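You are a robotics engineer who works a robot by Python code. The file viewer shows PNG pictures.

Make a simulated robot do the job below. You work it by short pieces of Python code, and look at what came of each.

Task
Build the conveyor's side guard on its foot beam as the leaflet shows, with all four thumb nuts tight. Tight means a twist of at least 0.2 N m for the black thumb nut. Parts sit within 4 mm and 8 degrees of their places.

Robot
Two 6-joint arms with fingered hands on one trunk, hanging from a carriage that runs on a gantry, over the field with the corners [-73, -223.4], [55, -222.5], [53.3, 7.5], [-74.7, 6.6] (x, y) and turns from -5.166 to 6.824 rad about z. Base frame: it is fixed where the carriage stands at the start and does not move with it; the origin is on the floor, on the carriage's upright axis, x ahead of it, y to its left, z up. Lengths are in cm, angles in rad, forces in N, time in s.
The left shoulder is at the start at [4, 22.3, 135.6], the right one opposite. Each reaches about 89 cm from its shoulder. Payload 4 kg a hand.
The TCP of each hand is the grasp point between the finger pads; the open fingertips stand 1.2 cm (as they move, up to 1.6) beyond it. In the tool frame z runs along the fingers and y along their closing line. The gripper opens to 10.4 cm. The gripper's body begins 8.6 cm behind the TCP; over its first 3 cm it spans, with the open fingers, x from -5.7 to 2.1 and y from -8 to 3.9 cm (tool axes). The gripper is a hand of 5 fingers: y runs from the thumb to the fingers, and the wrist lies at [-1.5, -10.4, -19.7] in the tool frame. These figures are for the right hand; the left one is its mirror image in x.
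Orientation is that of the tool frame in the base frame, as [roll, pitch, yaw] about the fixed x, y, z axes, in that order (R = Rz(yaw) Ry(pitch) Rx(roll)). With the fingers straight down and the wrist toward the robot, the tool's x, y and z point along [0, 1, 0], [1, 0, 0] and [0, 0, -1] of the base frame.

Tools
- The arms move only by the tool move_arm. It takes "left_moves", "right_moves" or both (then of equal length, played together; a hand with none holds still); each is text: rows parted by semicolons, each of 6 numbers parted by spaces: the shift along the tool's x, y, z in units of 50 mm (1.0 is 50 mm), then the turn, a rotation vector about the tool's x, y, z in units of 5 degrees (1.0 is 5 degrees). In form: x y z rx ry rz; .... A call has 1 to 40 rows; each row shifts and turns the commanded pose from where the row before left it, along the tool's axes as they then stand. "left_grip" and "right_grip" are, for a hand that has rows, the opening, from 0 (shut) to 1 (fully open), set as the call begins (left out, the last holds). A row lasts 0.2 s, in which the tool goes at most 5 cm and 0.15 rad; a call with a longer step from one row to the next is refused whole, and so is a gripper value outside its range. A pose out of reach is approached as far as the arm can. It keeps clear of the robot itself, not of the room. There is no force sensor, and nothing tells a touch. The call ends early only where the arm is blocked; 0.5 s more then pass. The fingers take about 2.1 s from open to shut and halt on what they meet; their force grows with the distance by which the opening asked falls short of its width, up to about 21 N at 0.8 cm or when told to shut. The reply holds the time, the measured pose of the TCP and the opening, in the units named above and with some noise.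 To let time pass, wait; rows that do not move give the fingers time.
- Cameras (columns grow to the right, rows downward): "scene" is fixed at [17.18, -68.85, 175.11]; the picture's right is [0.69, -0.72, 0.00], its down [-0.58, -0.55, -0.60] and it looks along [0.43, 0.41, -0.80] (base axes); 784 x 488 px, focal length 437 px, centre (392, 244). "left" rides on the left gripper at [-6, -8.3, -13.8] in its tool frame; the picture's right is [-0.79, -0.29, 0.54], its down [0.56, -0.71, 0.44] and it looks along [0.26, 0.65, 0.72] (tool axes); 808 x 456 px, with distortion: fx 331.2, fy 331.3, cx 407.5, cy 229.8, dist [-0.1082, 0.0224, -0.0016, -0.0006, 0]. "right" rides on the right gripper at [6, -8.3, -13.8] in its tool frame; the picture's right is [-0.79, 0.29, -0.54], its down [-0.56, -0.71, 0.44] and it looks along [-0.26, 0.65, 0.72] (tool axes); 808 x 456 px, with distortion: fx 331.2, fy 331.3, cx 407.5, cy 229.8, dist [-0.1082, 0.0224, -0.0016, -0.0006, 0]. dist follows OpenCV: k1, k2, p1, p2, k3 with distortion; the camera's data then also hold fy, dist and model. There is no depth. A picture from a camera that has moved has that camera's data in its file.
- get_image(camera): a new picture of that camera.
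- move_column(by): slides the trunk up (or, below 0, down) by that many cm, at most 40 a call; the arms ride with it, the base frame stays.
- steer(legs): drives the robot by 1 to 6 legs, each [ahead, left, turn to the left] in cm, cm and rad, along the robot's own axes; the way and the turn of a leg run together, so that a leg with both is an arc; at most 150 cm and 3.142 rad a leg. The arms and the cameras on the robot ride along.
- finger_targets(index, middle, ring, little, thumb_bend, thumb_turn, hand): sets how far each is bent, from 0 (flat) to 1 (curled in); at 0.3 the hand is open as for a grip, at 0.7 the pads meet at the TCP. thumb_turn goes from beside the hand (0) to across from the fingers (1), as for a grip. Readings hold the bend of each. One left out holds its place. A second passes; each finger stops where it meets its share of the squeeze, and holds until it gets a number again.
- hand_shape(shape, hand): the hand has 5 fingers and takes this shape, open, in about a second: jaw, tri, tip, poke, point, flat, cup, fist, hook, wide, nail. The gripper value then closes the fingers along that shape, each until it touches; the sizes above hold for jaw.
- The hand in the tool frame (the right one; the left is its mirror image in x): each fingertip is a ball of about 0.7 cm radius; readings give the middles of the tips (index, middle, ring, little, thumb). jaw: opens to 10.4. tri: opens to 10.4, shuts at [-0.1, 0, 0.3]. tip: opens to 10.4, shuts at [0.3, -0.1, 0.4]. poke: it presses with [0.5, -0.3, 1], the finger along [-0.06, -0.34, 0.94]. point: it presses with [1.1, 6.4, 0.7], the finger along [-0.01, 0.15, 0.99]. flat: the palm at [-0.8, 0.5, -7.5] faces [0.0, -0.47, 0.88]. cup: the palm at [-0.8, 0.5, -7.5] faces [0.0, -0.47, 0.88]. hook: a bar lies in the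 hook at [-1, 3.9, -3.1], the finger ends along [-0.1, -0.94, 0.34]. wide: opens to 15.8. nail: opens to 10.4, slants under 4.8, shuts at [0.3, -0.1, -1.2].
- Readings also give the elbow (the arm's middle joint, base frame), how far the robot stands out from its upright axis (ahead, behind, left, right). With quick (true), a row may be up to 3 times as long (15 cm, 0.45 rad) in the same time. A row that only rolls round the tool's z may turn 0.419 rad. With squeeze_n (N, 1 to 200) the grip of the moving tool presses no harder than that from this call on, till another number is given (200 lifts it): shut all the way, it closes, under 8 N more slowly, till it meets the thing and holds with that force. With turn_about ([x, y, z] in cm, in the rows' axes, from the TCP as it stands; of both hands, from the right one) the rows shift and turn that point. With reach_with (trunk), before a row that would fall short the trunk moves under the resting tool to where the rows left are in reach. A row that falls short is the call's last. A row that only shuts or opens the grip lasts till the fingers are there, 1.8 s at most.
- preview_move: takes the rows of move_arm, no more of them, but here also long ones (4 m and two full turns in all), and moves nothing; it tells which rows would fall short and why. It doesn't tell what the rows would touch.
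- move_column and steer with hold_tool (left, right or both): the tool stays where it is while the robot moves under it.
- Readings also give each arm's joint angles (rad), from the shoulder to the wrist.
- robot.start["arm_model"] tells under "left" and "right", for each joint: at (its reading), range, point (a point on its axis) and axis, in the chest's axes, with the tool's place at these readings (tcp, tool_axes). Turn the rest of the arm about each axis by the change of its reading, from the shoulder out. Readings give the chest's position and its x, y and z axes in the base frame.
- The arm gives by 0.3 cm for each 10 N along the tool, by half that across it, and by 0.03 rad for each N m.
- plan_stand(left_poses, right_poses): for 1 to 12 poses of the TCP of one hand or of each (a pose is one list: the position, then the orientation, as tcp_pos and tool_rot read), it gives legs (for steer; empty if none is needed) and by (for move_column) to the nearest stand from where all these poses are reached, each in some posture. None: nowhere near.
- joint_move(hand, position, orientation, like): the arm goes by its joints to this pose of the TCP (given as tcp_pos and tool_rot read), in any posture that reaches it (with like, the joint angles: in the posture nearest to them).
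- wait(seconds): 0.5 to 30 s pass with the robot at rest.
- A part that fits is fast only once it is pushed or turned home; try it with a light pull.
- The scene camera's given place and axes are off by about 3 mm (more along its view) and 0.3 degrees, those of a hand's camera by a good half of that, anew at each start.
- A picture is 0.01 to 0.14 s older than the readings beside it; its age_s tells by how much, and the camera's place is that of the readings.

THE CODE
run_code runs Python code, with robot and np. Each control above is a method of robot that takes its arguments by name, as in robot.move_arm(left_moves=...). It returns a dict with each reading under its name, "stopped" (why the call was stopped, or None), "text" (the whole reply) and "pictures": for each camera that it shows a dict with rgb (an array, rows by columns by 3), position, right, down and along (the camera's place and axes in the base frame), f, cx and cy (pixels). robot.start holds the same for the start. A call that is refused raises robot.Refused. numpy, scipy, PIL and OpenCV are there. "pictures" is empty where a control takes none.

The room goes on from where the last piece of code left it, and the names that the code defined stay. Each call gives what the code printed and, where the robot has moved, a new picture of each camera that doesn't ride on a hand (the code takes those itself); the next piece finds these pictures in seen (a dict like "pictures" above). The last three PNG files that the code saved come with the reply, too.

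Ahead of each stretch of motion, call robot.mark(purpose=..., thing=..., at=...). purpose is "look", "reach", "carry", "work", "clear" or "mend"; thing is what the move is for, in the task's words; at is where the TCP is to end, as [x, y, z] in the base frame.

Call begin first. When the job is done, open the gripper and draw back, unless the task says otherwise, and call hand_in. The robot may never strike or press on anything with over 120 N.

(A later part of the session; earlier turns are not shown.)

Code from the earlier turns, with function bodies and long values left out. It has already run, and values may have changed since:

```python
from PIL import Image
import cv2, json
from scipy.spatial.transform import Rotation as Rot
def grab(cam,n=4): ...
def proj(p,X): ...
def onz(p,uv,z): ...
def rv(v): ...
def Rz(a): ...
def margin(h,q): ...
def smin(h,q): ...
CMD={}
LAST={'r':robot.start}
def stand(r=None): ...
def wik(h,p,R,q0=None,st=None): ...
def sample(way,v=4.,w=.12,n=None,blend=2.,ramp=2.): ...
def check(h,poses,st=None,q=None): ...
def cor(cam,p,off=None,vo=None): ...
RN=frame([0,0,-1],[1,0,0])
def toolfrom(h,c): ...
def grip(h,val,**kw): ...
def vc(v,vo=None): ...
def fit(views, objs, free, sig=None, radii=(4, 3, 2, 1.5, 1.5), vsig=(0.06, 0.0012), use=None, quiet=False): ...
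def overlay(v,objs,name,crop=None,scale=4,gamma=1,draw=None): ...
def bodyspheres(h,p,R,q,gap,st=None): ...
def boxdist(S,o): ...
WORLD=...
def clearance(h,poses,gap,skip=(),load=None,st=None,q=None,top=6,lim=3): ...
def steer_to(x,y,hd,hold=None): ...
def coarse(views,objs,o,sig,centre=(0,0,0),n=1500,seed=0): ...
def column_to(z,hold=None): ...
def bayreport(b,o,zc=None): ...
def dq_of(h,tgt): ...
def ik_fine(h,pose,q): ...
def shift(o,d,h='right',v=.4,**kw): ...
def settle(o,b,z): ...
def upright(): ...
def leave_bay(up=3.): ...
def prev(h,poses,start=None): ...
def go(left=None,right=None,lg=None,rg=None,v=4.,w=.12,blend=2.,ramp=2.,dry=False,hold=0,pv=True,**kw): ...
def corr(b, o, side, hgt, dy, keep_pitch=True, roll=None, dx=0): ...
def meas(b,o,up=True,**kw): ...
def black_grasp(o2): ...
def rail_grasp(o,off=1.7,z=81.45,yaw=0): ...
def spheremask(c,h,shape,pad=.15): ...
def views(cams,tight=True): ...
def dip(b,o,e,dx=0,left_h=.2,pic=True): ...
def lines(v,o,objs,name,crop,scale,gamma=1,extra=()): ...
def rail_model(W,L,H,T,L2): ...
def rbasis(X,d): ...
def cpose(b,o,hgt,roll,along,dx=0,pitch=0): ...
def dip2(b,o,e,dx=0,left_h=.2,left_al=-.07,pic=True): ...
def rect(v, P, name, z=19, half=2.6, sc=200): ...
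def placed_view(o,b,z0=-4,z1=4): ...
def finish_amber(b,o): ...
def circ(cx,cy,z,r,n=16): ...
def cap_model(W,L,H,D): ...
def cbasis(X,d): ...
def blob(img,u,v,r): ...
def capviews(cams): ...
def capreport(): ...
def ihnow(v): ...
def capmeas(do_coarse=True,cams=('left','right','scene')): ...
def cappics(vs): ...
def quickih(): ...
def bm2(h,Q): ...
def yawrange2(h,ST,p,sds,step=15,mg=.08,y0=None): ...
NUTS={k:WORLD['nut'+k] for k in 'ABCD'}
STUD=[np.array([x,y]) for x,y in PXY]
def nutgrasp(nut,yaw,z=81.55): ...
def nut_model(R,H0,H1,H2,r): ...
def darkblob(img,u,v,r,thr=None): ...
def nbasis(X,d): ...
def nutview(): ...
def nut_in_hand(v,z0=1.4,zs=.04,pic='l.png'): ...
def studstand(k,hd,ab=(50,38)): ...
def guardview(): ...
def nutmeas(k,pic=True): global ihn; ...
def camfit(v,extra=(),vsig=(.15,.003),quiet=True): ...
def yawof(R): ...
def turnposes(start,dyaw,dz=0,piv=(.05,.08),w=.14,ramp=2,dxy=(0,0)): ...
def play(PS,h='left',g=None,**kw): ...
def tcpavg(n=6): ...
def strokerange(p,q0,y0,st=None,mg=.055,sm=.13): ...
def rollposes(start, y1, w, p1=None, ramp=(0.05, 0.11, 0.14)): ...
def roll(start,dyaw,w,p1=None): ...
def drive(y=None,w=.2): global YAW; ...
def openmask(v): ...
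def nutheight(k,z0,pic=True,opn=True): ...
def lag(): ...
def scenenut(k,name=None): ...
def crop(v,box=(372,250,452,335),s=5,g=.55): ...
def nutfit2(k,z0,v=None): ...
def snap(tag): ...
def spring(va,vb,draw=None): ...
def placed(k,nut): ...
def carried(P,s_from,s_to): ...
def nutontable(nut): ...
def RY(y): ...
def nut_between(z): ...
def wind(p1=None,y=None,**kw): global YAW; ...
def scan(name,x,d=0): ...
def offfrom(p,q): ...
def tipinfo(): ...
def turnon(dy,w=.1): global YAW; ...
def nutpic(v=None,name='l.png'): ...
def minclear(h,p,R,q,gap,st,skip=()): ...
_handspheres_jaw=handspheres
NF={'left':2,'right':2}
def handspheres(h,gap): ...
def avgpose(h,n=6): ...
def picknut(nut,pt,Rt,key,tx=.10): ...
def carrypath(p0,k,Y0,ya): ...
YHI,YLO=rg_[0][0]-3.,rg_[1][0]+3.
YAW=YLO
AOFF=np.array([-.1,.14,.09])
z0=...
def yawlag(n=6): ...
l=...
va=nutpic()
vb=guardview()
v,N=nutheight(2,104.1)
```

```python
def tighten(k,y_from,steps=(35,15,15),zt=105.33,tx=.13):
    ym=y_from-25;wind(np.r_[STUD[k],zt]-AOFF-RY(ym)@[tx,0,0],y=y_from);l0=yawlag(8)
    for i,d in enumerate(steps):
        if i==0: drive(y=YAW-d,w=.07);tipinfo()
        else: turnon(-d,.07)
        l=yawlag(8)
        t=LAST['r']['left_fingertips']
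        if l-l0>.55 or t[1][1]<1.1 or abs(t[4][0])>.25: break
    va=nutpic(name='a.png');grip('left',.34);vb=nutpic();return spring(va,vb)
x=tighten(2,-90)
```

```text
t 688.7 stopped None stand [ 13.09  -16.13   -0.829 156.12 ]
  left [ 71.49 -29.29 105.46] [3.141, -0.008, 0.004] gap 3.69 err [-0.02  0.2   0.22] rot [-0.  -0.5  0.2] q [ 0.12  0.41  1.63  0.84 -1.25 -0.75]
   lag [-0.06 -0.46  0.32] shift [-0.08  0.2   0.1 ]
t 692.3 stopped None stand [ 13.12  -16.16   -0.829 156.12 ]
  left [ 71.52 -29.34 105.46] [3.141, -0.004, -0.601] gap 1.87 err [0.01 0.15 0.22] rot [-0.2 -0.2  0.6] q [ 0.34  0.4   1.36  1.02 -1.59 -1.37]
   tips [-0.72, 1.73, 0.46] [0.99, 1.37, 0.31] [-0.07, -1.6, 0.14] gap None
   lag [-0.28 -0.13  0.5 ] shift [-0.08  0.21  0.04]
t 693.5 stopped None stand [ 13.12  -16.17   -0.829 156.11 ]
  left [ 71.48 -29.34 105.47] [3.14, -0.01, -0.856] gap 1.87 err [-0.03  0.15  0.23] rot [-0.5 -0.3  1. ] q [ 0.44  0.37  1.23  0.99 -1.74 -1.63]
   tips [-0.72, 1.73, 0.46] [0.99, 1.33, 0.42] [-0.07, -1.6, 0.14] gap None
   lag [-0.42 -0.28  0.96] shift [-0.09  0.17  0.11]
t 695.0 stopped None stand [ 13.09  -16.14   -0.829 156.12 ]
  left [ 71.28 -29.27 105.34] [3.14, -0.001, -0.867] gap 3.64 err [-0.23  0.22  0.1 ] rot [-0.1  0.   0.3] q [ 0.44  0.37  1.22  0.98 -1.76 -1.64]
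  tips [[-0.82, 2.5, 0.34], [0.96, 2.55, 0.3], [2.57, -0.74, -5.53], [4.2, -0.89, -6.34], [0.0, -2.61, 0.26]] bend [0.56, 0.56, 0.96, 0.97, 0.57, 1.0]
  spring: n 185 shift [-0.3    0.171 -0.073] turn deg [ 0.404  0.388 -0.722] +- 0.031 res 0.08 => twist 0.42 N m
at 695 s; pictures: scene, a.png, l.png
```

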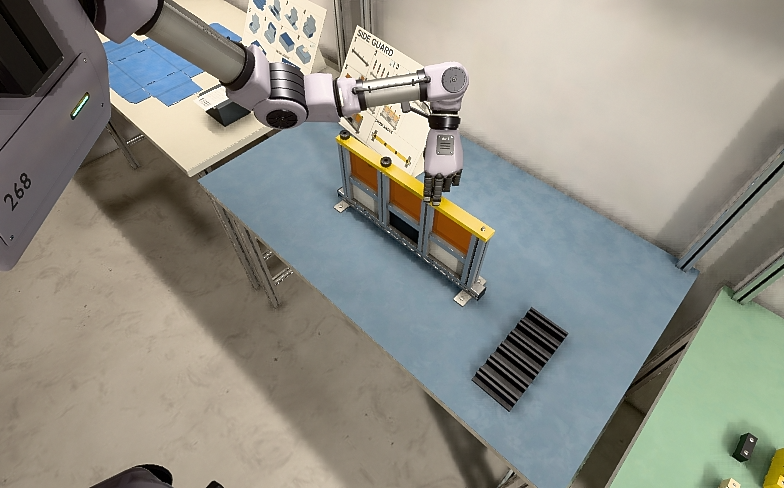

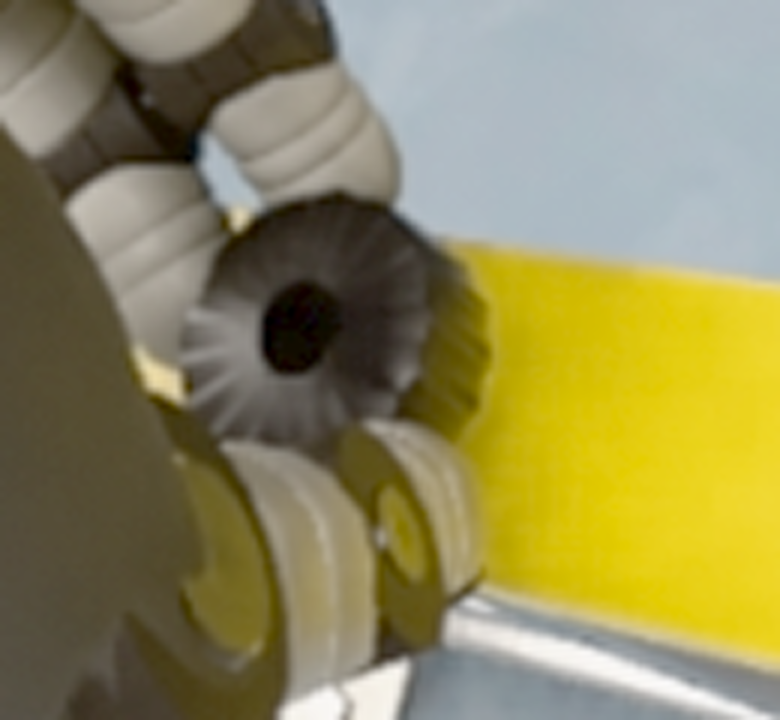

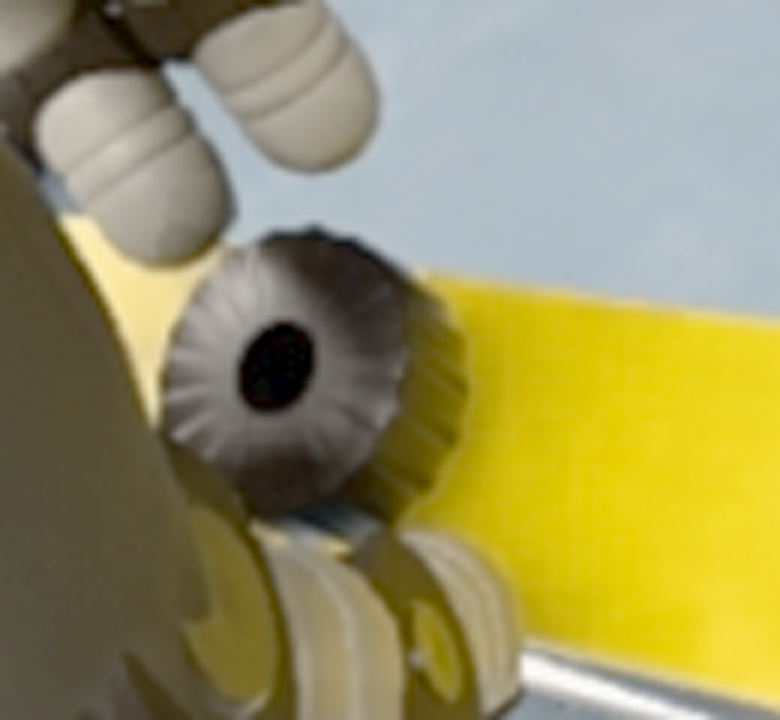

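```python
placed(2,NUTS['B'])
NF['left']=1
def RT(psi,th): return Rz(np.radians(psi))@rv([np.radians(th),0,0])@RN
PC=np.array([-.3,0,.35])
def pinchpose(c,psi,th,pc=None):
    R=RT(psi,th);return np.array(c,float)-R@(PC if pc is None else pc),R
def solve_any(p,R,st,seeds=([.04,.36,1.67,.39,-1.05,-.05],[.1,1.,1.1,1.7,-1.1,-1.3],[.6,.3,.9,0,-1.2,0.])):
    for s_ in seeds:
        q,ok=wik('left',p,R,np.array(s_,float),st)
        if ok and margin('left',q)>.05 and q[1]>-.15: return q
def evalflip(st,psi0,psi1,spot,T=45):
    P0=pinchpose([86.82,5.75,80.85],psi0,-T);q=solve_any(*P0,st)
    if q is None: return None
    Ps=[P0]+[pinchpose(np.array([86.82,5.75,82])*(1-t)+np.r_[spot,82]*t,psi0*(1-t)+psi1*t,-T+2*T*t**1.5) for t in np.linspace(.15,1,7)]+[pinchpose(np.r_[spot,81.3],psi1,th) for th in np.linspace(T,-T,7)]
    m=9;s=9;c=(99,);dq=0
    for p,R in Ps:
        q2,ok=wik('left',p,R,q,st)
        if not ok or q2[1]<-.15: return None
        dq=max(dq,np.abs(q2-q).max());q=q2;m=min(m,margin('left',q));s=min(s,smin('left',q))
        S,nm=bodyspheres('left',p,R,q,3.6,st);k=np.array([n not in('tip','finger') for n in nm])
        for n,o in WORLD.items():
            if n=='nutC': continue
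            d=boxdist(S[k],o);i=d.argmin()
            if d[i]<c[0] and not(n=='table' and np.array(nm)[k][i] in('palm','thumb','cam')): c=(round(float(d[i]),1),n,str(np.array(nm)[k][i]))
    return round(float(m),2),round(float(s),2),round(float(dq),2),c
import time;t0=time.time();out=[]
for st in([13.1,-16.1,-.829,130],[13.1,-16.1,-.829,124],[16,-12,-.6,128],[14,-16,-.36,128],[20,-8,-.6,128],[20,-8,-.3,128]):
    st=np.array(st,float)
    for psi0 in(-40,-20,0):
        for psi1,spot in((psi0,(80,24)),(psi0,(70,24)),(psi0-25,(80,20)),(psi0,(62,20))):
            r=evalflip(st,psi0,psi1,np.array(spot,float))
            if r: out.append((st.tolist(),psi0,psi1,spot,r))
print(time.time()-t0,len(out))
for o in sorted(out,key=lambda o:-min(o[4][0]/.2,o[4][1]/.2,o[4][3][0]/4))[:30]: print(o)
```

```text
12.684791326522827 9
([20.0, -8.0, -0.3, 128.0], 0, 0, (80, 24), (0.57, 0.22, 0.57, (2.3, 'leaflet', 'palm')))
([20.0, -8.0, -0.3, 128.0], 0, -25, (80, 20), (0.57, 0.2, 0.4, (2.3, 'leaflet', 'palm')))
([14.0, -16.0, -0.36, 128.0], 0, 0, (80, 24), (0.61, 0.09, 0.5, (2.3, 'leaflet', 'palm')))
([20.0, -8.0, -0.3, 128.0], 0, 0, (70, 24), (0.49, 0.09, 1.45, (2.3, 'leaflet', 'palm')))
([14.0, -16.0, -0.36, 128.0], 0, 0, (70, 24), (0.37, 0.08, 1.35, (2.3, 'leaflet', 'palm')))
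([20.0, -8.0, -0.3, 128.0], 0, 0, (62, 20), (0.25, 0.05, 0.45, (2.3, 'leaflet', 'palm')))
([20.0, -8.0, -0.3, 128.0], -20, -20, (80, 24), (0.66, 0.18, 0.43, (-0.6, 'leaflet', 'palm')))
([20.0, -8.0, -0.3, 128.0], -20, -20, (70, 24), (0.48, 0.18, 0.73, (-0.6, 'leaflet', 'palm')))
([20.0, -8.0, -0.3, 128.0], -20, -20, (62, 20), (0.25, 0.03, 1.06, (-0.6, 'leaflet', 'palm')))
at 695 s; pictures: none, as the robot has not moved
```

```python
t0=time.time();out=[]
for st in([20,-8,-.3,128],[20,-8,-.3,134],[20,-8,-.3,122],[24,-8,-.3,128],[24,-16,-.3,128],[24,-4,-.5,128],[24,-8,0,128],[28,-12,-.5,130],[20,-2,-.6,128],[20,-16,0,128]):
    st=np.array(st,float)
    for psi0 in(-8,8):
        for psi1,spot in((0,(83,20)),(-20,(82,18)),(-40,(80,16)),(-60,(78,16)),(15,(83,24))):
            r=evalflip(st,psi0,psi1,np.array(spot,float))
            if r: out.append((st.tolist(),psi0,psi1,spot,r))
print(time.time()-t0,len(out))
for o in sorted(out,key=lambda o:-min(o[4][0]/.2,o[4][1]/.25,o[4][3][0]/2.5))[:30]: print(o)
```

```text
19.286197900772095 60
([24.0, -8.0, -0.3, 128.0], 8, -40, (80, 16), (0.53, 0.23, 0.38, (3.5, 'leaflet', 'palm')))
([24.0, -4.0, -0.5, 128.0], 8, -40, (80, 16), (0.49, 0.23, 0.53, (3.5, 'leaflet', 'palm')))
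([20.0, -8.0, -0.3, 122.0], 8, -40, (80, 16), (0.49, 0.22, 0.36, (2.1, 'table', 'elbow')))
([24.0, -4.0, -0.5, 128.0], 8, -60, (78, 16), (0.44, 0.21, 0.52, (3.5, 'leaflet', 'palm')))
([20.0, -2.0, -0.6, 128.0], 8, -40, (80, 16), (0.56, 0.19, 0.62, (3.5, 'leaflet', 'palm')))
([24.0, -16.0, -0.3, 128.0], 8, -20, (82, 18), (0.72, 0.19, 0.46, (1.6, 'post1', 'wristblock')))
([24.0, -4.0, -0.5, 128.0], 8, -20, (82, 18), (0.56, 0.16, 0.69, (2.4, 'post1', 'wristblock')))
([20.0, -2.0, -0.6, 128.0], 8, -60, (78, 16), (0.49, 0.16, 0.62, (3.5, 'leaflet', 'palm')))
([24.0, -8.0, -0.3, 128.0], 8, -60, (78, 16), (0.24, 0.14, 0.46, (3.5, 'leaflet', 'palm')))
([20.0, -8.0, -0.3, 134.0], 8, 15, (83, 24), (0.53, 0.16, 0.63, (1.4, 'post1', 'wristblock')))
([20.0, -8.0, -0.3, 128.0], 8, -40, (80, 16), (0.5, 0.13, 0.47, (3.5, 'leaflet', 'palm')))
([20.0, -8.0, -0.3, 128.0], 8, 15, (83, 24), (0.54, 0.17, 0.51, (1.2, 'post1', 'wristblock')))
([20.0, -8.0, -0.3, 122.0], 8, -60, (78, 16), (0.16, 0.12, 0.49, (3.5, 'leaflet', 'palm')))
([20.0, -8.0, -0.3, 122.0], 8, 15, (83, 24), (0.55, 0.17, 0.4, (1.2, 'post1', 'wristblock')))
([24.0, -8.0, -0.3, 128.0], 8, 15, (83, 24), (0.53, 0.14, 0.52, (1.2, 'post1', 'wristblock')))
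([24.0, -16.0, -0.3, 128.0], 8, 15, (83, 24), (0.7, 0.13, 0.92, (1.2, 'post1', 'wristblock')))
([20.0, -2.0, -0.6, 128.0], 8, -20, (82, 18), (0.56, 0.12, 0.86, (3.1, 'post1', 'wristblock')))
([20.0, -8.0, -0.3, 128.0], -8, -20, (82, 18), (0.5, 0.22, 0.4, (1.1, 'leaflet', 'palm')))
([20.0, -8.0, -0.3, 128.0], -8, -40, (80, 16), (0.5, 0.13, 0.47, (1.1, 'leaflet', 'palm')))
([20.0, -8.0, -0.3, 128.0], -8, 15, (83, 24), (0.54, 0.17, 0.51, (1.1, 'leaflet', 'palm')))
([20.0, -8.0, -0.3, 128.0], 8, -20, (82, 18), (0.5, 0.22, 0.39, (1.1, 'post1', 'wristblock')))
([20.0, -8.0, -0.3, 134.0], -8, 15, (83, 24), (0.53, 0.16, 0.63, (1.1, 'leaflet', 'palm')))
([20.0, -8.0, -0.3, 122.0], -8, -40, (80, 16), (0.49, 0.22, 0.36, (1.1, 'leaflet', 'palm')))
([20.0, -8.0, -0.3, 122.0], -8, -60, (78, 16), (0.16, 0.12, 0.49, (1.1, 'leaflet', 'palm')))
([20.0, -8.0, -0.3, 122.0], -8, 15, (83, 24), (0.55, 0.17, 0.4, (1.1, 'leaflet', 'palm')))
([24.0, -8.0, -0.3, 128.0], -8, -20, (82, 18), (0.48, 0.26, 0.42, (1.1, 'post1', 'wristblock')))
([24.0, -8.0, -0.3, 128.0], -8, -40, (80, 16), (0.53, 0.23, 0.38, (1.1, 'leaflet', 'palm')))
([24.0, -8.0, -0.3, 128.0], -8, -60, (78, 16), (0.24, 0.14, 0.46, (1.1, 'leaflet', 'palm')))
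([24.0, -8.0, -0.3, 128.0], -8, 15, (83, 24), (0.53, 0.14, 0.52, (1.1, 'leaflet', 'palm')))
([24.0, -8.0, -0.3, 128.0], 8, -20, (82, 18), (0.48, 0.26, 0.42, (1.1, 'post1', 'wristblock')))
at 695 s; pictures: none, as the robot has not moved
```

```python
sc=grab('scene',8);c=cor('scene',sc);pt,Rt=avgpose('left',4)
u0,v0,u1,v1_=395,95,485,215;S_=9
im=cv2.resize((255*(sc['rgb'][v0:v1_,u0:u1]/255.)**.6).astype(np.uint8),None,fx=S_,fy=S_,interpolation=cv2.INTER_CUBIC);im2=im.copy()
P_,nm_=handspheres('left',3.64);NF['left']=2;P_,nm_=handspheres('left',3.64);NF['left']=1
for (x,y,z,r),n in zip(P_,nm_):
    if n in('palm','wrist','thumb'): continue
    W=pt+Rt@[x,y,z];uv=np.ravel(proj(c,W));rr=r*437/((W-c['position'])@c['along'])
    cv2.circle(im2,(int((uv[0]-u0+.5)*S_),int((uv[1]-v0+.5)*S_)),int(rr*S_),(0,255,0) if x<2 else (255,0,0),1)
Image.fromarray(np.hstack([im,im2])).save('s.png');print(Rt.T@(c['position']-pt))
```

```text
[ -4.766  67.18  -69.517]
at 695 s; pictures: s.png
```

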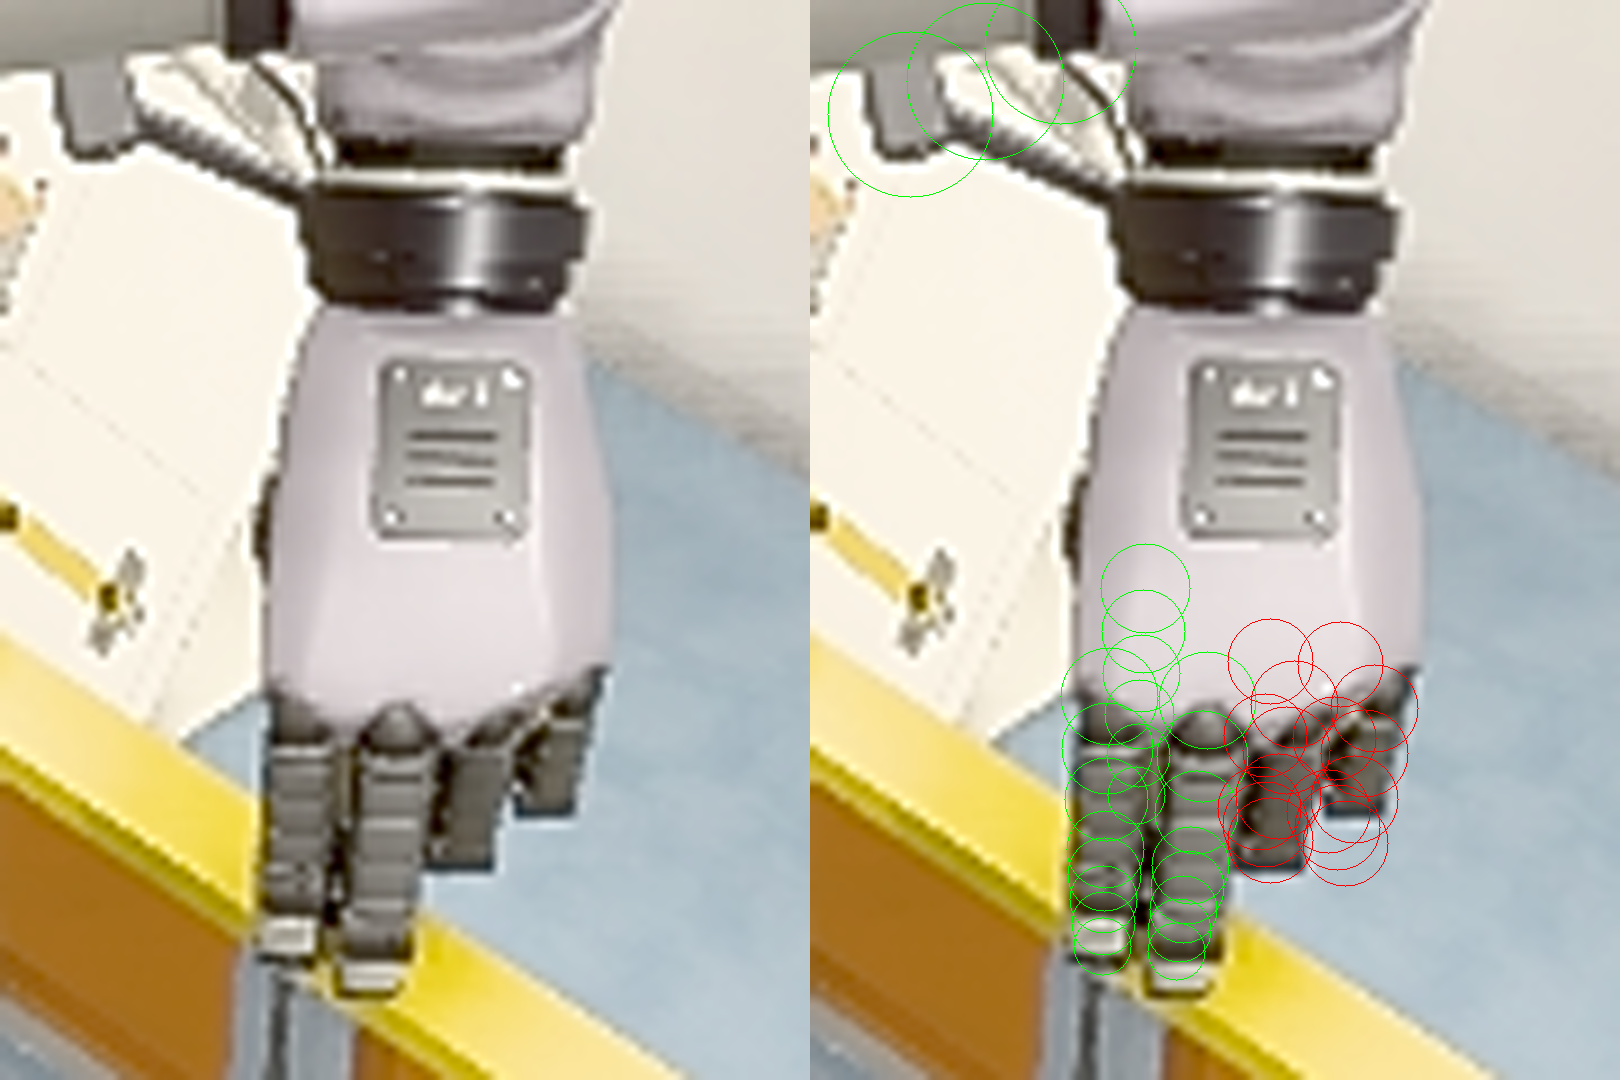

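```python
def handspheres(h,gap):
    P,nm=_handspheres_jaw(h,gap);P=P.copy();s=-1 if h=='left' else 1
    for f,xt,zp in((1,-1.,-2.2),(2,-2.65,-2.7),(3,-4.27,-4.3)):
        if f<NF[h]: continue
        pts=[np.array([s*xt,-.9,-6.]),np.array([s*xt,-.3,zp-1.2]),np.array([s*xt,2.,zp]),np.array([s*xt*1.1,2.7,-8])]
        X=[pts[0],(pts[0]+pts[1])/2,pts[1],(pts[1]+pts[2])/2,pts[2],pts[2],pts[2]*.67+pts[3]*.33,pts[2]*.33+pts[3]*.67,pts[3]]
        P[9*f:9*f+9,:3]=X;P[9*f:9*f+9,3]=1.
    return P,nm
T0,T1=-30,58
def evalflip(st,psi0,psi1,spot):
    P0=pinchpose([86.82,5.75,80.85],psi0,T0);q=solve_any(*P0,st)
    if q is None: return None
    Ps=[P0]+[pinchpose(np.array([86.82,5.75,82])*(1-t)+np.r_[spot,82]*t,psi0*(1-t)+psi1*t,T0+(T1-T0)*t**2) for t in np.linspace(.1,1,9)]+[pinchpose(np.r_[spot,81.2],psi1,th) for th in np.linspace(T1,T0,9)]
    m=9;s=9;c=(99,);dq=0
    for p,R in Ps:
        q2,ok=wik('left',p,R,q,st)
        if not ok or q2[1]<-.15: return None
        dq=max(dq,np.abs(q2-q).max());q=q2;m=min(m,margin('left',q));s=min(s,smin('left',q))
        S,nm=bodyspheres('left',p,R,q,3.6,st);k=np.array([n not in('tip','finger') for n in nm])
        for n,o in WORLD.items():
            if n=='nutC': continue
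            d=boxdist(S[k],o);i=d.argmin()
            if d[i]<c[0] and not(n=='table' and np.array(nm)[k][i] in('palm','thumb','cam')): c=(round(float(d[i]),1),n,str(np.array(nm)[k][i]))
    return round(float(m),2),round(float(s),2),round(float(dq),2),c
t0=time.time();out=[]
for st in([24,-8,-.3,128],[24,-8,-.3,132],[24,-4,-.5,130],[24,-12,-.4,130],[20,-8,-.4,128],[28,-8,-.5,130],[26,-8,-.2,130],[22,-12,-.2,130]):
    st=np.array(st,float)
    for psi0 in(8,):
        for psi1,spot in((-20,(82,22)),(-30,(82,19)),(-40,(81,17)),(-50,(81,15)),(-60,(80,15)),(-40,(82,22))):
            r=evalflip(st,psi0,psi1,np.array(spot,float))
            if r: out.append((st.tolist(),psi0,psi1,spot,r))
print(time.time()-t0,len(out))
for o in sorted(out,key=lambda o:-min(o[4][0]/.2,o[4][1]/.25,o[4][3][0]/3))[:20]: print(o)
```

```text
12.690254211425781 44
([24.0, -8.0, -0.3, 128.0], 8, -60, (80, 15), (0.41, 0.26, 0.41, (4.3, 'leaflet', 'palm')))
([24.0, -8.0, -0.3, 132.0], 8, -20, (82, 22), (0.53, 0.26, 0.48, (3.4, 'post1', 'wristblock')))
([24.0, -8.0, -0.3, 128.0], 8, -20, (82, 22), (0.53, 0.27, 0.43, (3.0, 'post1', 'wristblock')))
([20.0, -8.0, -0.4, 128.0], 8, -30, (82, 19), (0.64, 0.25, 0.44, (3.3, 'post1', 'wristblock')))
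([26.0, -8.0, -0.2, 130.0], 8, -60, (80, 15), (0.37, 0.25, 0.39, (4.3, 'leaflet', 'palm')))
([24.0, -4.0, -0.5, 130.0], 8, -40, (81, 17), (0.58, 0.24, 0.5, (4.4, 'leaflet', 'palm')))
([20.0, -8.0, -0.4, 128.0], 8, -20, (82, 22), (0.66, 0.24, 0.42, (3.6, 'post1', 'wristblock')))
([20.0, -8.0, -0.4, 128.0], 8, -40, (81, 17), (0.65, 0.24, 0.45, (4.4, 'post1', 'wristblock')))
([24.0, -12.0, -0.4, 130.0], 8, -30, (82, 19), (0.69, 0.23, 0.49, (4.0, 'post1', 'wristblock')))
([26.0, -8.0, -0.2, 130.0], 8, -20, (82, 22), (0.42, 0.26, 0.46, (2.7, 'post1', 'wristblock')))
([22.0, -12.0, -0.2, 130.0], 8, -20, (82, 22), (0.53, 0.23, 0.48, (2.7, 'post1', 'wristblock')))
([24.0, -8.0, -0.3, 132.0], 8, -30, (82, 19), (0.51, 0.22, 0.52, (2.9, 'post1', 'wristblock')))
([24.0, -8.0, -0.3, 128.0], 8, -40, (81, 17), (0.5, 0.21, 0.42, (3.6, 'post1', 'wristblock')))
([24.0, -8.0, -0.3, 128.0], 8, -50, (81, 15), (0.51, 0.21, 0.39, (3.7, 'cap', 'wristblock')))
([24.0, -8.0, -0.3, 128.0], 8, -40, (82, 22), (0.66, 0.21, 0.44, (4.4, 'leaflet', 'palm')))
([24.0, -4.0, -0.5, 130.0], 8, -30, (82, 19), (0.61, 0.21, 0.46, (4.2, 'post1', 'wristblock')))
([24.0, -4.0, -0.5, 130.0], 8, -40, (82, 22), (0.62, 0.21, 0.52, (4.4, 'leaflet', 'palm')))
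([24.0, -8.0, -0.3, 128.0], 8, -30, (82, 19), (0.5, 0.25, 0.44, (2.5, 'post1', 'wristblock')))
([24.0, -12.0, -0.4, 130.0], 8, -20, (82, 22), (0.72, 0.2, 0.49, (4.3, 'post1', 'wristblock')))
([24.0, -12.0, -0.4, 130.0], 8, -40, (81, 17), (0.64, 0.2, 0.55, (4.4, 'leaflet', 'palm')))
at 695 s; pictures: none, as the robot has not moved
```

```python
for st in([21,-10,-.42,129],[22,-9,-.42,129],[21,-9,-.4,128]):
    for psi1,spot in((-35,(81.5,19)),(-40,(81,18)),(-45,(81,17))): print(st,psi1,spot,evalflip(np.array(st,float),8,psi1,np.array(spot,float)))
sC=np.array([21,-9,-.4,156.12]);DZ=28.;PSI0=8
CC=np.array([86.82,5.75,80.85]);hi=pinchpose(CC+[0,0,3+DZ],PSI0,T0);pre=carried(hi,sC,stand());print(pre[0],yawof(pre[1]))
p0,R0=CMD['left'];up=(p0+[0,0,3.2],R0)
PS=sample([up,pre],4,.145,None,2.,2.);ok,msg,q=check('left',[CMD['left'],up]+PS);print(ok,msg);clearance('left',PS,3.6,lim=5)
for t in(.25,.5,.75,1):
    st=stand()*(1-t)+sC*t;clearance('left',[carried(pre,stand(),st)],3.6,st=st,q=q,lim=8,top=3)
st=sC.copy()
for dz in(7,14,21,28):
    st[3]=sC[3]-dz;clearance('left',[(hi[0]-[0,0,dz],hi[1])],3.6,st=st,q=q,lim=7,top=4)
    Pr=carried(CMD['right'],stand(),st);clearance('right',[Pr],4.8,st=st,lim=14)
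print(Pr[0]);clearance('left',[pinchpose(CC,PSI0,T0)],3.6,st=st,q=q,lim=5,top=8)
```

```text
[21, -10, -0.42, 129] -35 (81.5, 19) (0.71, 0.22, 0.49, (4.4, 'leaflet', 'palm'))
[21, -10, -0.42, 129] -40 (81, 18) (0.68, 0.22, 0.51, (4.4, 'leaflet', 'palm'))
[21, -10, -0.42, 129] -45 (81, 17) (0.67, 0.19, 0.52, (4.4, 'leaflet', 'palm'))
[22, -9, -0.42, 129] -35 (81.5, 19) (0.67, 0.24, 0.48, (4.4, 'leaflet', 'palm'))
[22, -9, -0.42, 129] -40 (81, 18) (0.65, 0.22, 0.5, (4.4, 'leaflet', 'palm'))
[22, -9, -0.42, 129] -45 (81, 17) (0.64, 0.2, 0.51, (4.4, 'leaflet', 'palm'))
[21, -9, -0.4, 128] -35 (81.5, 19) (0.68, 0.24, 0.46, (4.4, 'leaflet', 'palm'))
[21, -9, -0.4, 128] -40 (81, 18) (0.66, 0.23, 0.47, (4.4, 'leaflet', 'palm'))
[21, -9, -0.4, 128] -45 (81, 17) (0.65, 0.21, 0.47, (4.4, 'leaflet', 'palm'))
[ 79.2   -29.715 112.003] -16.602567016083484
True n 20 margin 0.19 smin 0.29 dq 0.18 q [ 0.05  0.47  1.7   0.47 -0.93  0.78]
  clearance: [('nut3', 'tip', 2.3, 0), ('post3', 'tip', 3.4, 0), ('cap', 'tip', 3.6, 0), ('nut3', 'finger', 4.3, 0)]
  clearance: []
  clearance: []
  clearance: []
  clearance: []
  clearance: []
  clearance: []
  clearance: []
  clearance: []
  clearance: [('leaflet', 'tip', 5.4, 0), ('cap', 'wristblock', 5.5, 0), ('cap', 'forearm', 5.9, 0), ('nut1', 'wristblock', 6.0, 0)]
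  clearance: []
  clearance: [('leaflet', 'tip', 2.0, 0), ('nutC', 'tip', 2.2, 0), ('table', 'tip', 3.0, 0), ('leaflet', 'finger', 3.4, 0)]
  clearance: [('table', 'tip', 7.9, 0)]
[ 37.322 -56.278  88.12 ]
  clearance: [('table', 'tip', 0.0, 0), ('leaflet', 'tip', 0.5, 0), ('nutC', 'tip', 0.6, 0), ('table', 'finger', 1.0, 0), ('nutC', 'finger', 1.3, 0), ('leaflet', 'finger', 1.9, 0), ('table', 'thumb', 4.0, 0), ('nutC', 'thumb', 4.4, 0)]
at 695 s; pictures: none, as the robot has not moved
```

```python
PSI0=12;hi=pinchpose(CC+[0,0,3+DZ],PSI0,T0);pre=carried(hi,sC,stand())
robot.mark(purpose='clear',thing='third black thumb nut',at=[float(x) for x in up[0]])
go(left=[up],v=2.)
robot.mark(purpose='mend',thing='fallen black thumb nut (upside down)',at=[float(x) for x in pinchpose(CC,PSI0,T0)[0]])
r=robot.hand_shape(shape='tip',hand='left');LAST['r']=r;print(r['left_fingertips'])
go(left=[pre],v=4,w=.145,lg=.34);print(LAST['r']['left_fingertips'])
steer_to(*sC[:3])
print(CMD['left'][0],hi[0],LAST['r']['left_fingertips'])
v=guardview();Image.fromarray(v['p']['rgb']).save('l.png')
```

```text
t 696.2 stopped None stand [ 13.09  -16.13   -0.829 156.11 ]
  left [ 71.21 -29.35 108.58] [-3.14, -0.002, -0.868] gap 3.62 err [-0.3   0.14  0.14] rot [-0.  -0.1  0.3] q [ 0.43  0.39  1.33  1.02 -1.81 -1.55]
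[[-1.1, 5.68, 0.23], [1.07, -0.41, -4.38], [2.57, -0.74, -5.53], [4.18, -1.03, -6.19], [-0.05, -5.94, 0.14]]
t 701.1 stopped None stand [ 13.09  -16.13   -0.829 156.12 ]
  left [ 78.93 -29.53 112.04] [3.134, 0.524, 1.351] gap 3.46 err [-0.24  0.18  0.04] rot [-0.1 -0.4  0.2] q [ 0.04  0.44  1.73  0.36 -0.94  0.88]
[[-0.82, 2.35, 0.41], [1.02, -0.42, -4.69], [2.53, -0.67, -5.55], [4.14, -1.06, -6.08], [0.03, -2.6, 0.34]]
t 703.0 stopped None stand [ 21.11   -8.87   -0.407 156.16 ]
  left [ 86.58   5.98 112.11] [3.138, 0.525, 1.775] gap 3.46 err [-0.36  0.12  0.07] rot [-0.  -0.2  0.2] q [ 0.04  0.45  1.73  0.37 -0.94  0.88]
  right [ 36.72 -56.18 116.02] [3.139, -0.002, 0.811] gap 4.8 err [-0.4   0.08 -0.14] rot [-0.  -0.2 -0.2] q [-0.52  0.56  2.4   0.04 -1.31  0.78]
[ 86.942   5.862 112.043] [ 86.73    6.175 112.003] [[-0.82, 2.35, 0.41], [1.02, -0.42, -4.69], [2.53, -0.67, -5.55], [4.14, -1.06, -6.08], [0.03, -2.6, 0.34]]
at 703 s; pictures: scene, l.png
```

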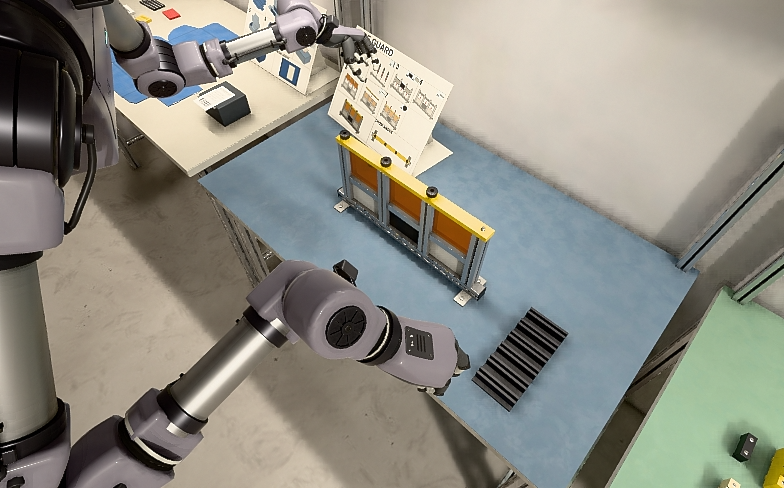

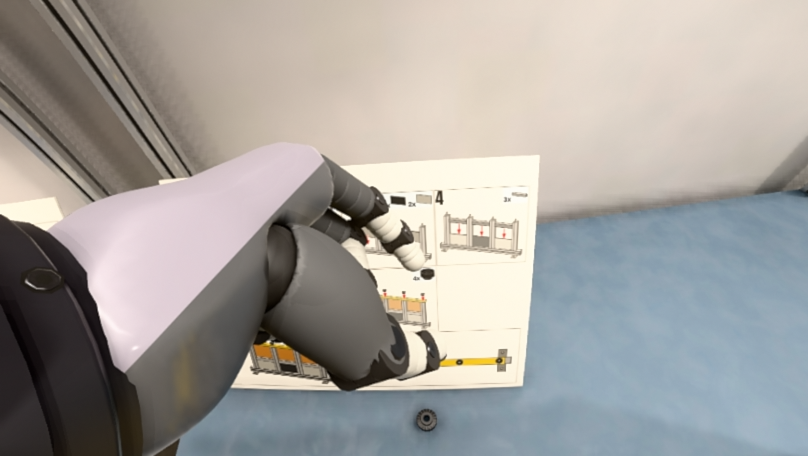

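```python
nut=NUTS['C'];w=dict(v,mask=np.zeros_like(v['mask']),vo=np.zeros(6))
coarse([w],[nut],nut,[.3,.3,.001,1e-4,1e-4,1e-4],n=600)
fit([w],[nut],[nut],sig=[[.3,.3,.005,.001,.001,.001]],radii=(2,1.5,1.2),vsig=(.001,.00001),quiet=True);nut['R']=rv([np.pi,0,0]);print(nut['p'].round(2))
overlay(w,[nut],'a.png',(405,398,450,443),14,gamma=.6)
s_hi=stand()
if np.linalg.norm(nut['p'][:2]-CC[:2])<.6:
    column_to(s_hi[3]-DZ)
    v=guardview();w=dict(v,mask=np.zeros_like(v['mask']),vo=np.zeros(6));overlay(w,[nut],'l.png',(360,230,500,380),7,gamma=.6)
```

```text
coarse [-0.16  0.05  0.  ] [-0.  0.  0.]
[86.7   5.85 81.6 ]
t 706.9 stopped None stand [ 21.15   -8.97   -0.406 128.01 ]
  left [86.63  5.91 84.03] [3.134, 0.522, 1.772] gap 3.46 err [-0.31  0.05  0.14] rot [ 0.2 -0.4  0.1] q [ 0.04  0.45  1.73  0.36 -0.94  0.88]
  right [ 36.76 -56.1   88.18] [3.139, -0.002, 0.811] gap 4.8 err [-0.36  0.16  0.17] rot [-0.  -0.2 -0.2] q [-0.52  0.56  2.4   0.04 -1.31  0.78]
at 707 s; pictures: scene, a.png, l.png
```

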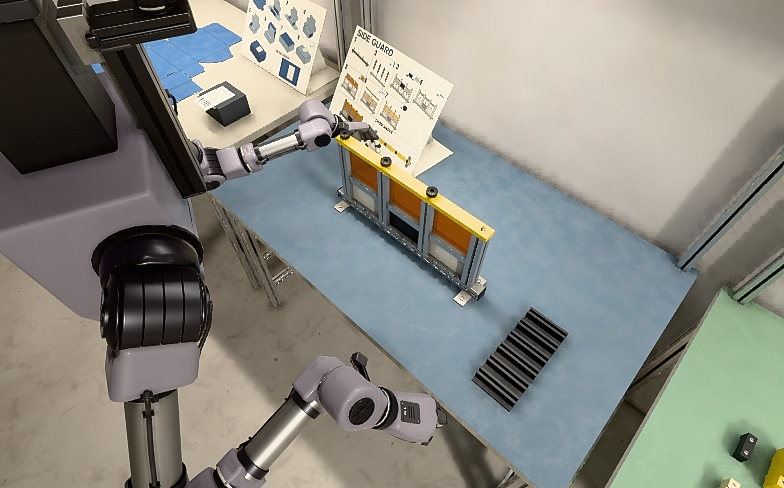

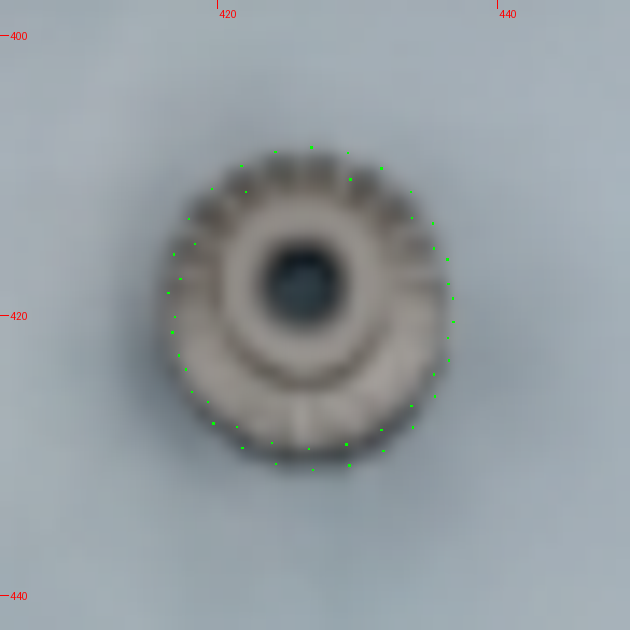

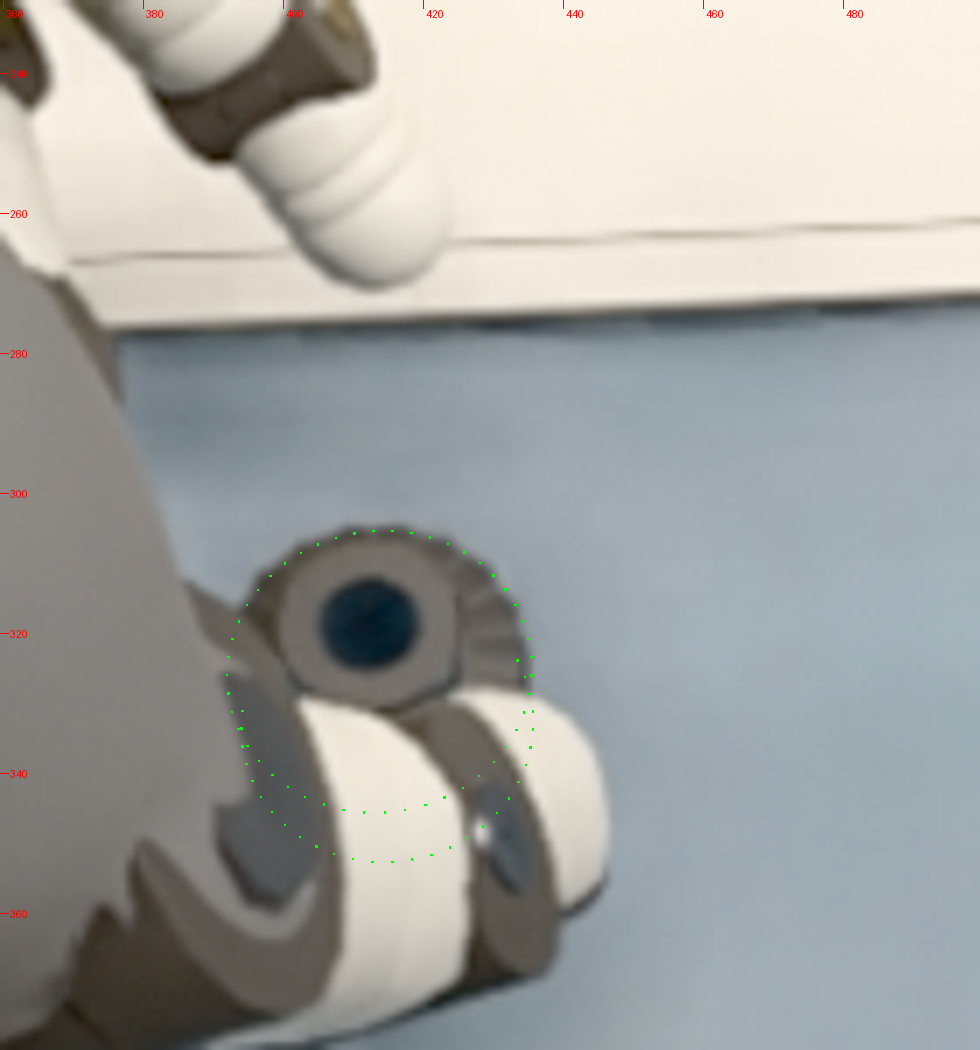

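```python
TI,TT=np.array([-.74,1.78,.42]),np.array([0,-1.85,.31])
ey=(TI-TT)/np.linalg.norm(TI-TT);ez=np.array([0,0,1.])-ey*ey[2];ez/=np.linalg.norm(ez);QP=np.c_[np.cross(ey,ez),ey,ez];PC=(TI+TT)/2
def pinchpose(c,psi,th):
    R=RT(psi,th)@QP.T;return np.array(c,float)-R@PC,R
def tipmask(v,extra=()):
    m=np.zeros_like(v['mask']);cv2.fillPoly(m,[np.array([[300,180],[366,230],[380,290],[387,311],[396,316],[403,327],[414,329],[424,326],[436,326],[448,338],[449,362],[438,372],[400,385],[300,400]],np.int32)]+[np.array(e_,np.int32) for e_ in extra],1);return m
w=dict(v,mask=tipmask(v),vo=np.zeros(6))
fit([w],[nut],[nut],sig=[[.3,.3,.005,.001,.001,.001]],radii=(2,1.5,1.2),vsig=(.001,.00001),quiet=True);nut['R']=rv([np.pi,0,0])
pt,Rt=toolfrom('left',v['p']);c=vc(v,np.zeros(6));h_,_=darkblob(v['p']['rgb'],412,319,9);print(nut['p'].round(3),onz(c,h_,81.6).round(3),'tcp',pt.round(2),CMD['left'][0].round(2),avgpose('left')[0].round(2))
print([np.ravel(proj(c,pt+Rt@t_)).round(1) for t_ in([-.82,2.35,.41],[0.03,-2.6,.34])])
print(np.degrees(Rot.from_matrix(Rt@CMD['left'][1].T).as_rotvec()).round(2))
PSI0=2;tp=pinchpose(np.r_[nut['p'][:2],80.83],PSI0,T0);print(tp[0],np.degrees(Rot.from_matrix(tp[1]@CMD['left'][1].T).as_rotvec()).round(1))
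clearance('left',[tp],3.46,lim=3,top=8)
```

```text
[86.758  5.884 81.601] [86.843  5.885 81.6  ] tcp [86.67  5.84 84.2 ] [86.94  5.86 83.89] [86.67  5.84 84.2 ]
[array([413.1, 258.9]), array([429.7, 346.3])]
[ 0.16 -0.31  0.22]
[86.691  6.384 80.96 ] [-0.7  4.2  1.2]
  clearance: [('table', 'tip', 0.1, 0), ('nutC', 'tip', 0.5, 0), ('leaflet', 'tip', 0.6, 0), ('table', 'finger', 0.8, 0), ('nutC', 'finger', 1.3, 0), ('leaflet', 'finger', 1.8, 0)]
at 707 s; pictures: none, as the robot has not moved
```

```python
AOFF=np.array([-.27,-.02,.15])
def pp(c,psi,th):
    p,R=pinchpose(c,psi,th);return p-AOFF,R
cC=np.r_[nut['p'][:2]+[.02,0],80.85]
go(left=[pp(cC+[0,0,1.7],PSI0,T0),pp(cC,PSI0,T0)],v=.9,blend=.3)
def pinchview(N,sig,extra=(),box=(370,240,470,360),name='l.png',crs=None):
    v=guardview();w=dict(v,mask=tipmask(v,extra),vo=np.zeros(6));pt,Rt=toolfrom('left',v['p'])
    if crs is not None: coarse([w],[N],N,crs,n=500)
    fit([w],[N],[N],sig=[sig],radii=(2,1.5,1.2),vsig=(.001,.00001),quiet=True)
    Rq=Rt@QP;c0=pt+Rt@PC;mid=N['p']+N['R']@[0,0,1.05]
    print('  pinch centre',c0.round(2),'rim middle',mid.round(2),'in pinch frame',(Rq.T@(mid-c0)).round(2),'world',(mid-c0).round(2),'axis',N['R'][:,2].round(2))
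    overlay(w,[N],name,box,8,gamma=.6);return v,mid-c0
v,d=pinchview(nut,[.2,.2,.005,.001,.001,.001]);print(LAST['r']['left_fingertips'])
```

```text
t 709.1 stopped None stand [ 21.16   -8.98   -0.406 128.01 ]
  left [86.67  6.27 81.1 ] [-3.066, 0.521, 1.832] gap 3.43 err [-0.31 -0.13  0.27] rot [-0.  -0.5 -0. ] q [ 0.06  0.43  1.63  0.41 -0.93  0.85]
  pinch centre [86.78  5.86 80.81] rim middle [86.68  5.95 80.55] in pinch frame [ 0.21 -0.09  0.18] world [-0.09  0.09 -0.26] axis [-0.  0. -1.]
[[-0.82, 2.35, 0.41], [1.02, -0.42, -4.69], [2.53, -0.67, -5.55], [4.14, -1.06, -6.08], [0.03, -2.6, 0.34]]
at 709 s; pictures: scene, l.png
```

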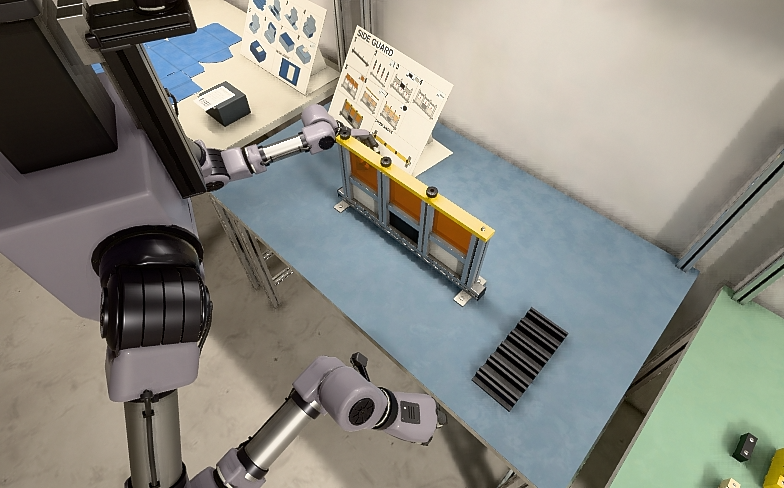

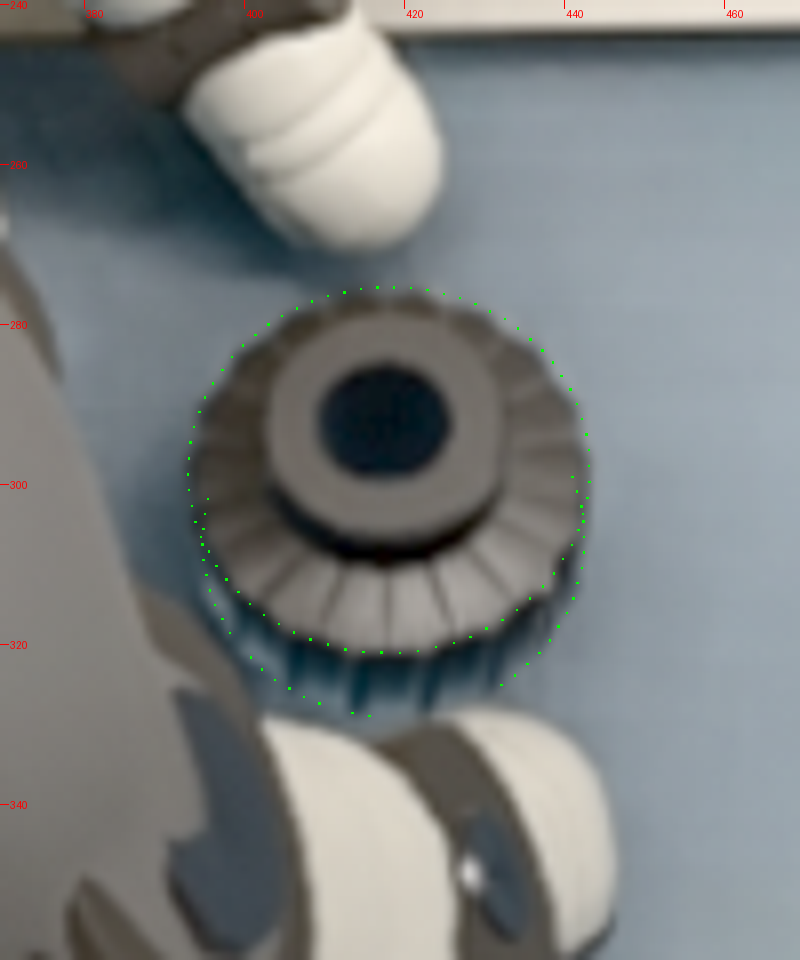

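```python
p,R=CMD['left'];go(left=[(p+[-.03,.11,-.02],R)],v=.3)
grip('left',.15,squeeze_n=4)
v,d=pinchview(nut,[.2,.2,.005,.01,.01,.001],extra=[[[390,250],[428,250],[430,282],[400,285]],[[400,312],[440,312],[450,340],[400,340]]])
```

```text
t 709.4 stopped None stand [ 21.14   -8.98   -0.406 128.   ]
  left [86.58  6.4  81.1 ] [-3.066, 0.521, 1.832] gap 3.43 err [-0.37 -0.11  0.29] rot [-0.  -0.5 -0. ] q [ 0.06  0.44  1.63  0.41 -0.93  0.86]
t 710.5 stopped None stand [ 21.15   -8.98   -0.406 128.   ]
  left [86.72  6.48 80.99] [-3.062, 0.523, 1.833] gap 2.09 err [-0.23 -0.03  0.18] rot [-0.2 -0.4 -0.1] q [ 0.06  0.44  1.62  0.42 -0.93  0.85]
  tips [[-0.75, 1.54, 0.32], [0.9, -0.41, -4.89], [2.62, -0.64, -5.87], [4.24, -0.86, -6.46], [-0.13, -2.15, 0.23]] bend [0.63, 0.94, 0.97, 0.98, 0.6, 1.0]
  pinch centre [86.74  6.02 80.85] rim middle [86.51  6.02 80.55] in pinch frame [ 0.16 -0.23  0.26] world [-0.23  0.   -0.3 ] axis [-0. -0. -1.]
at 711 s; pictures: scene, l.png
```

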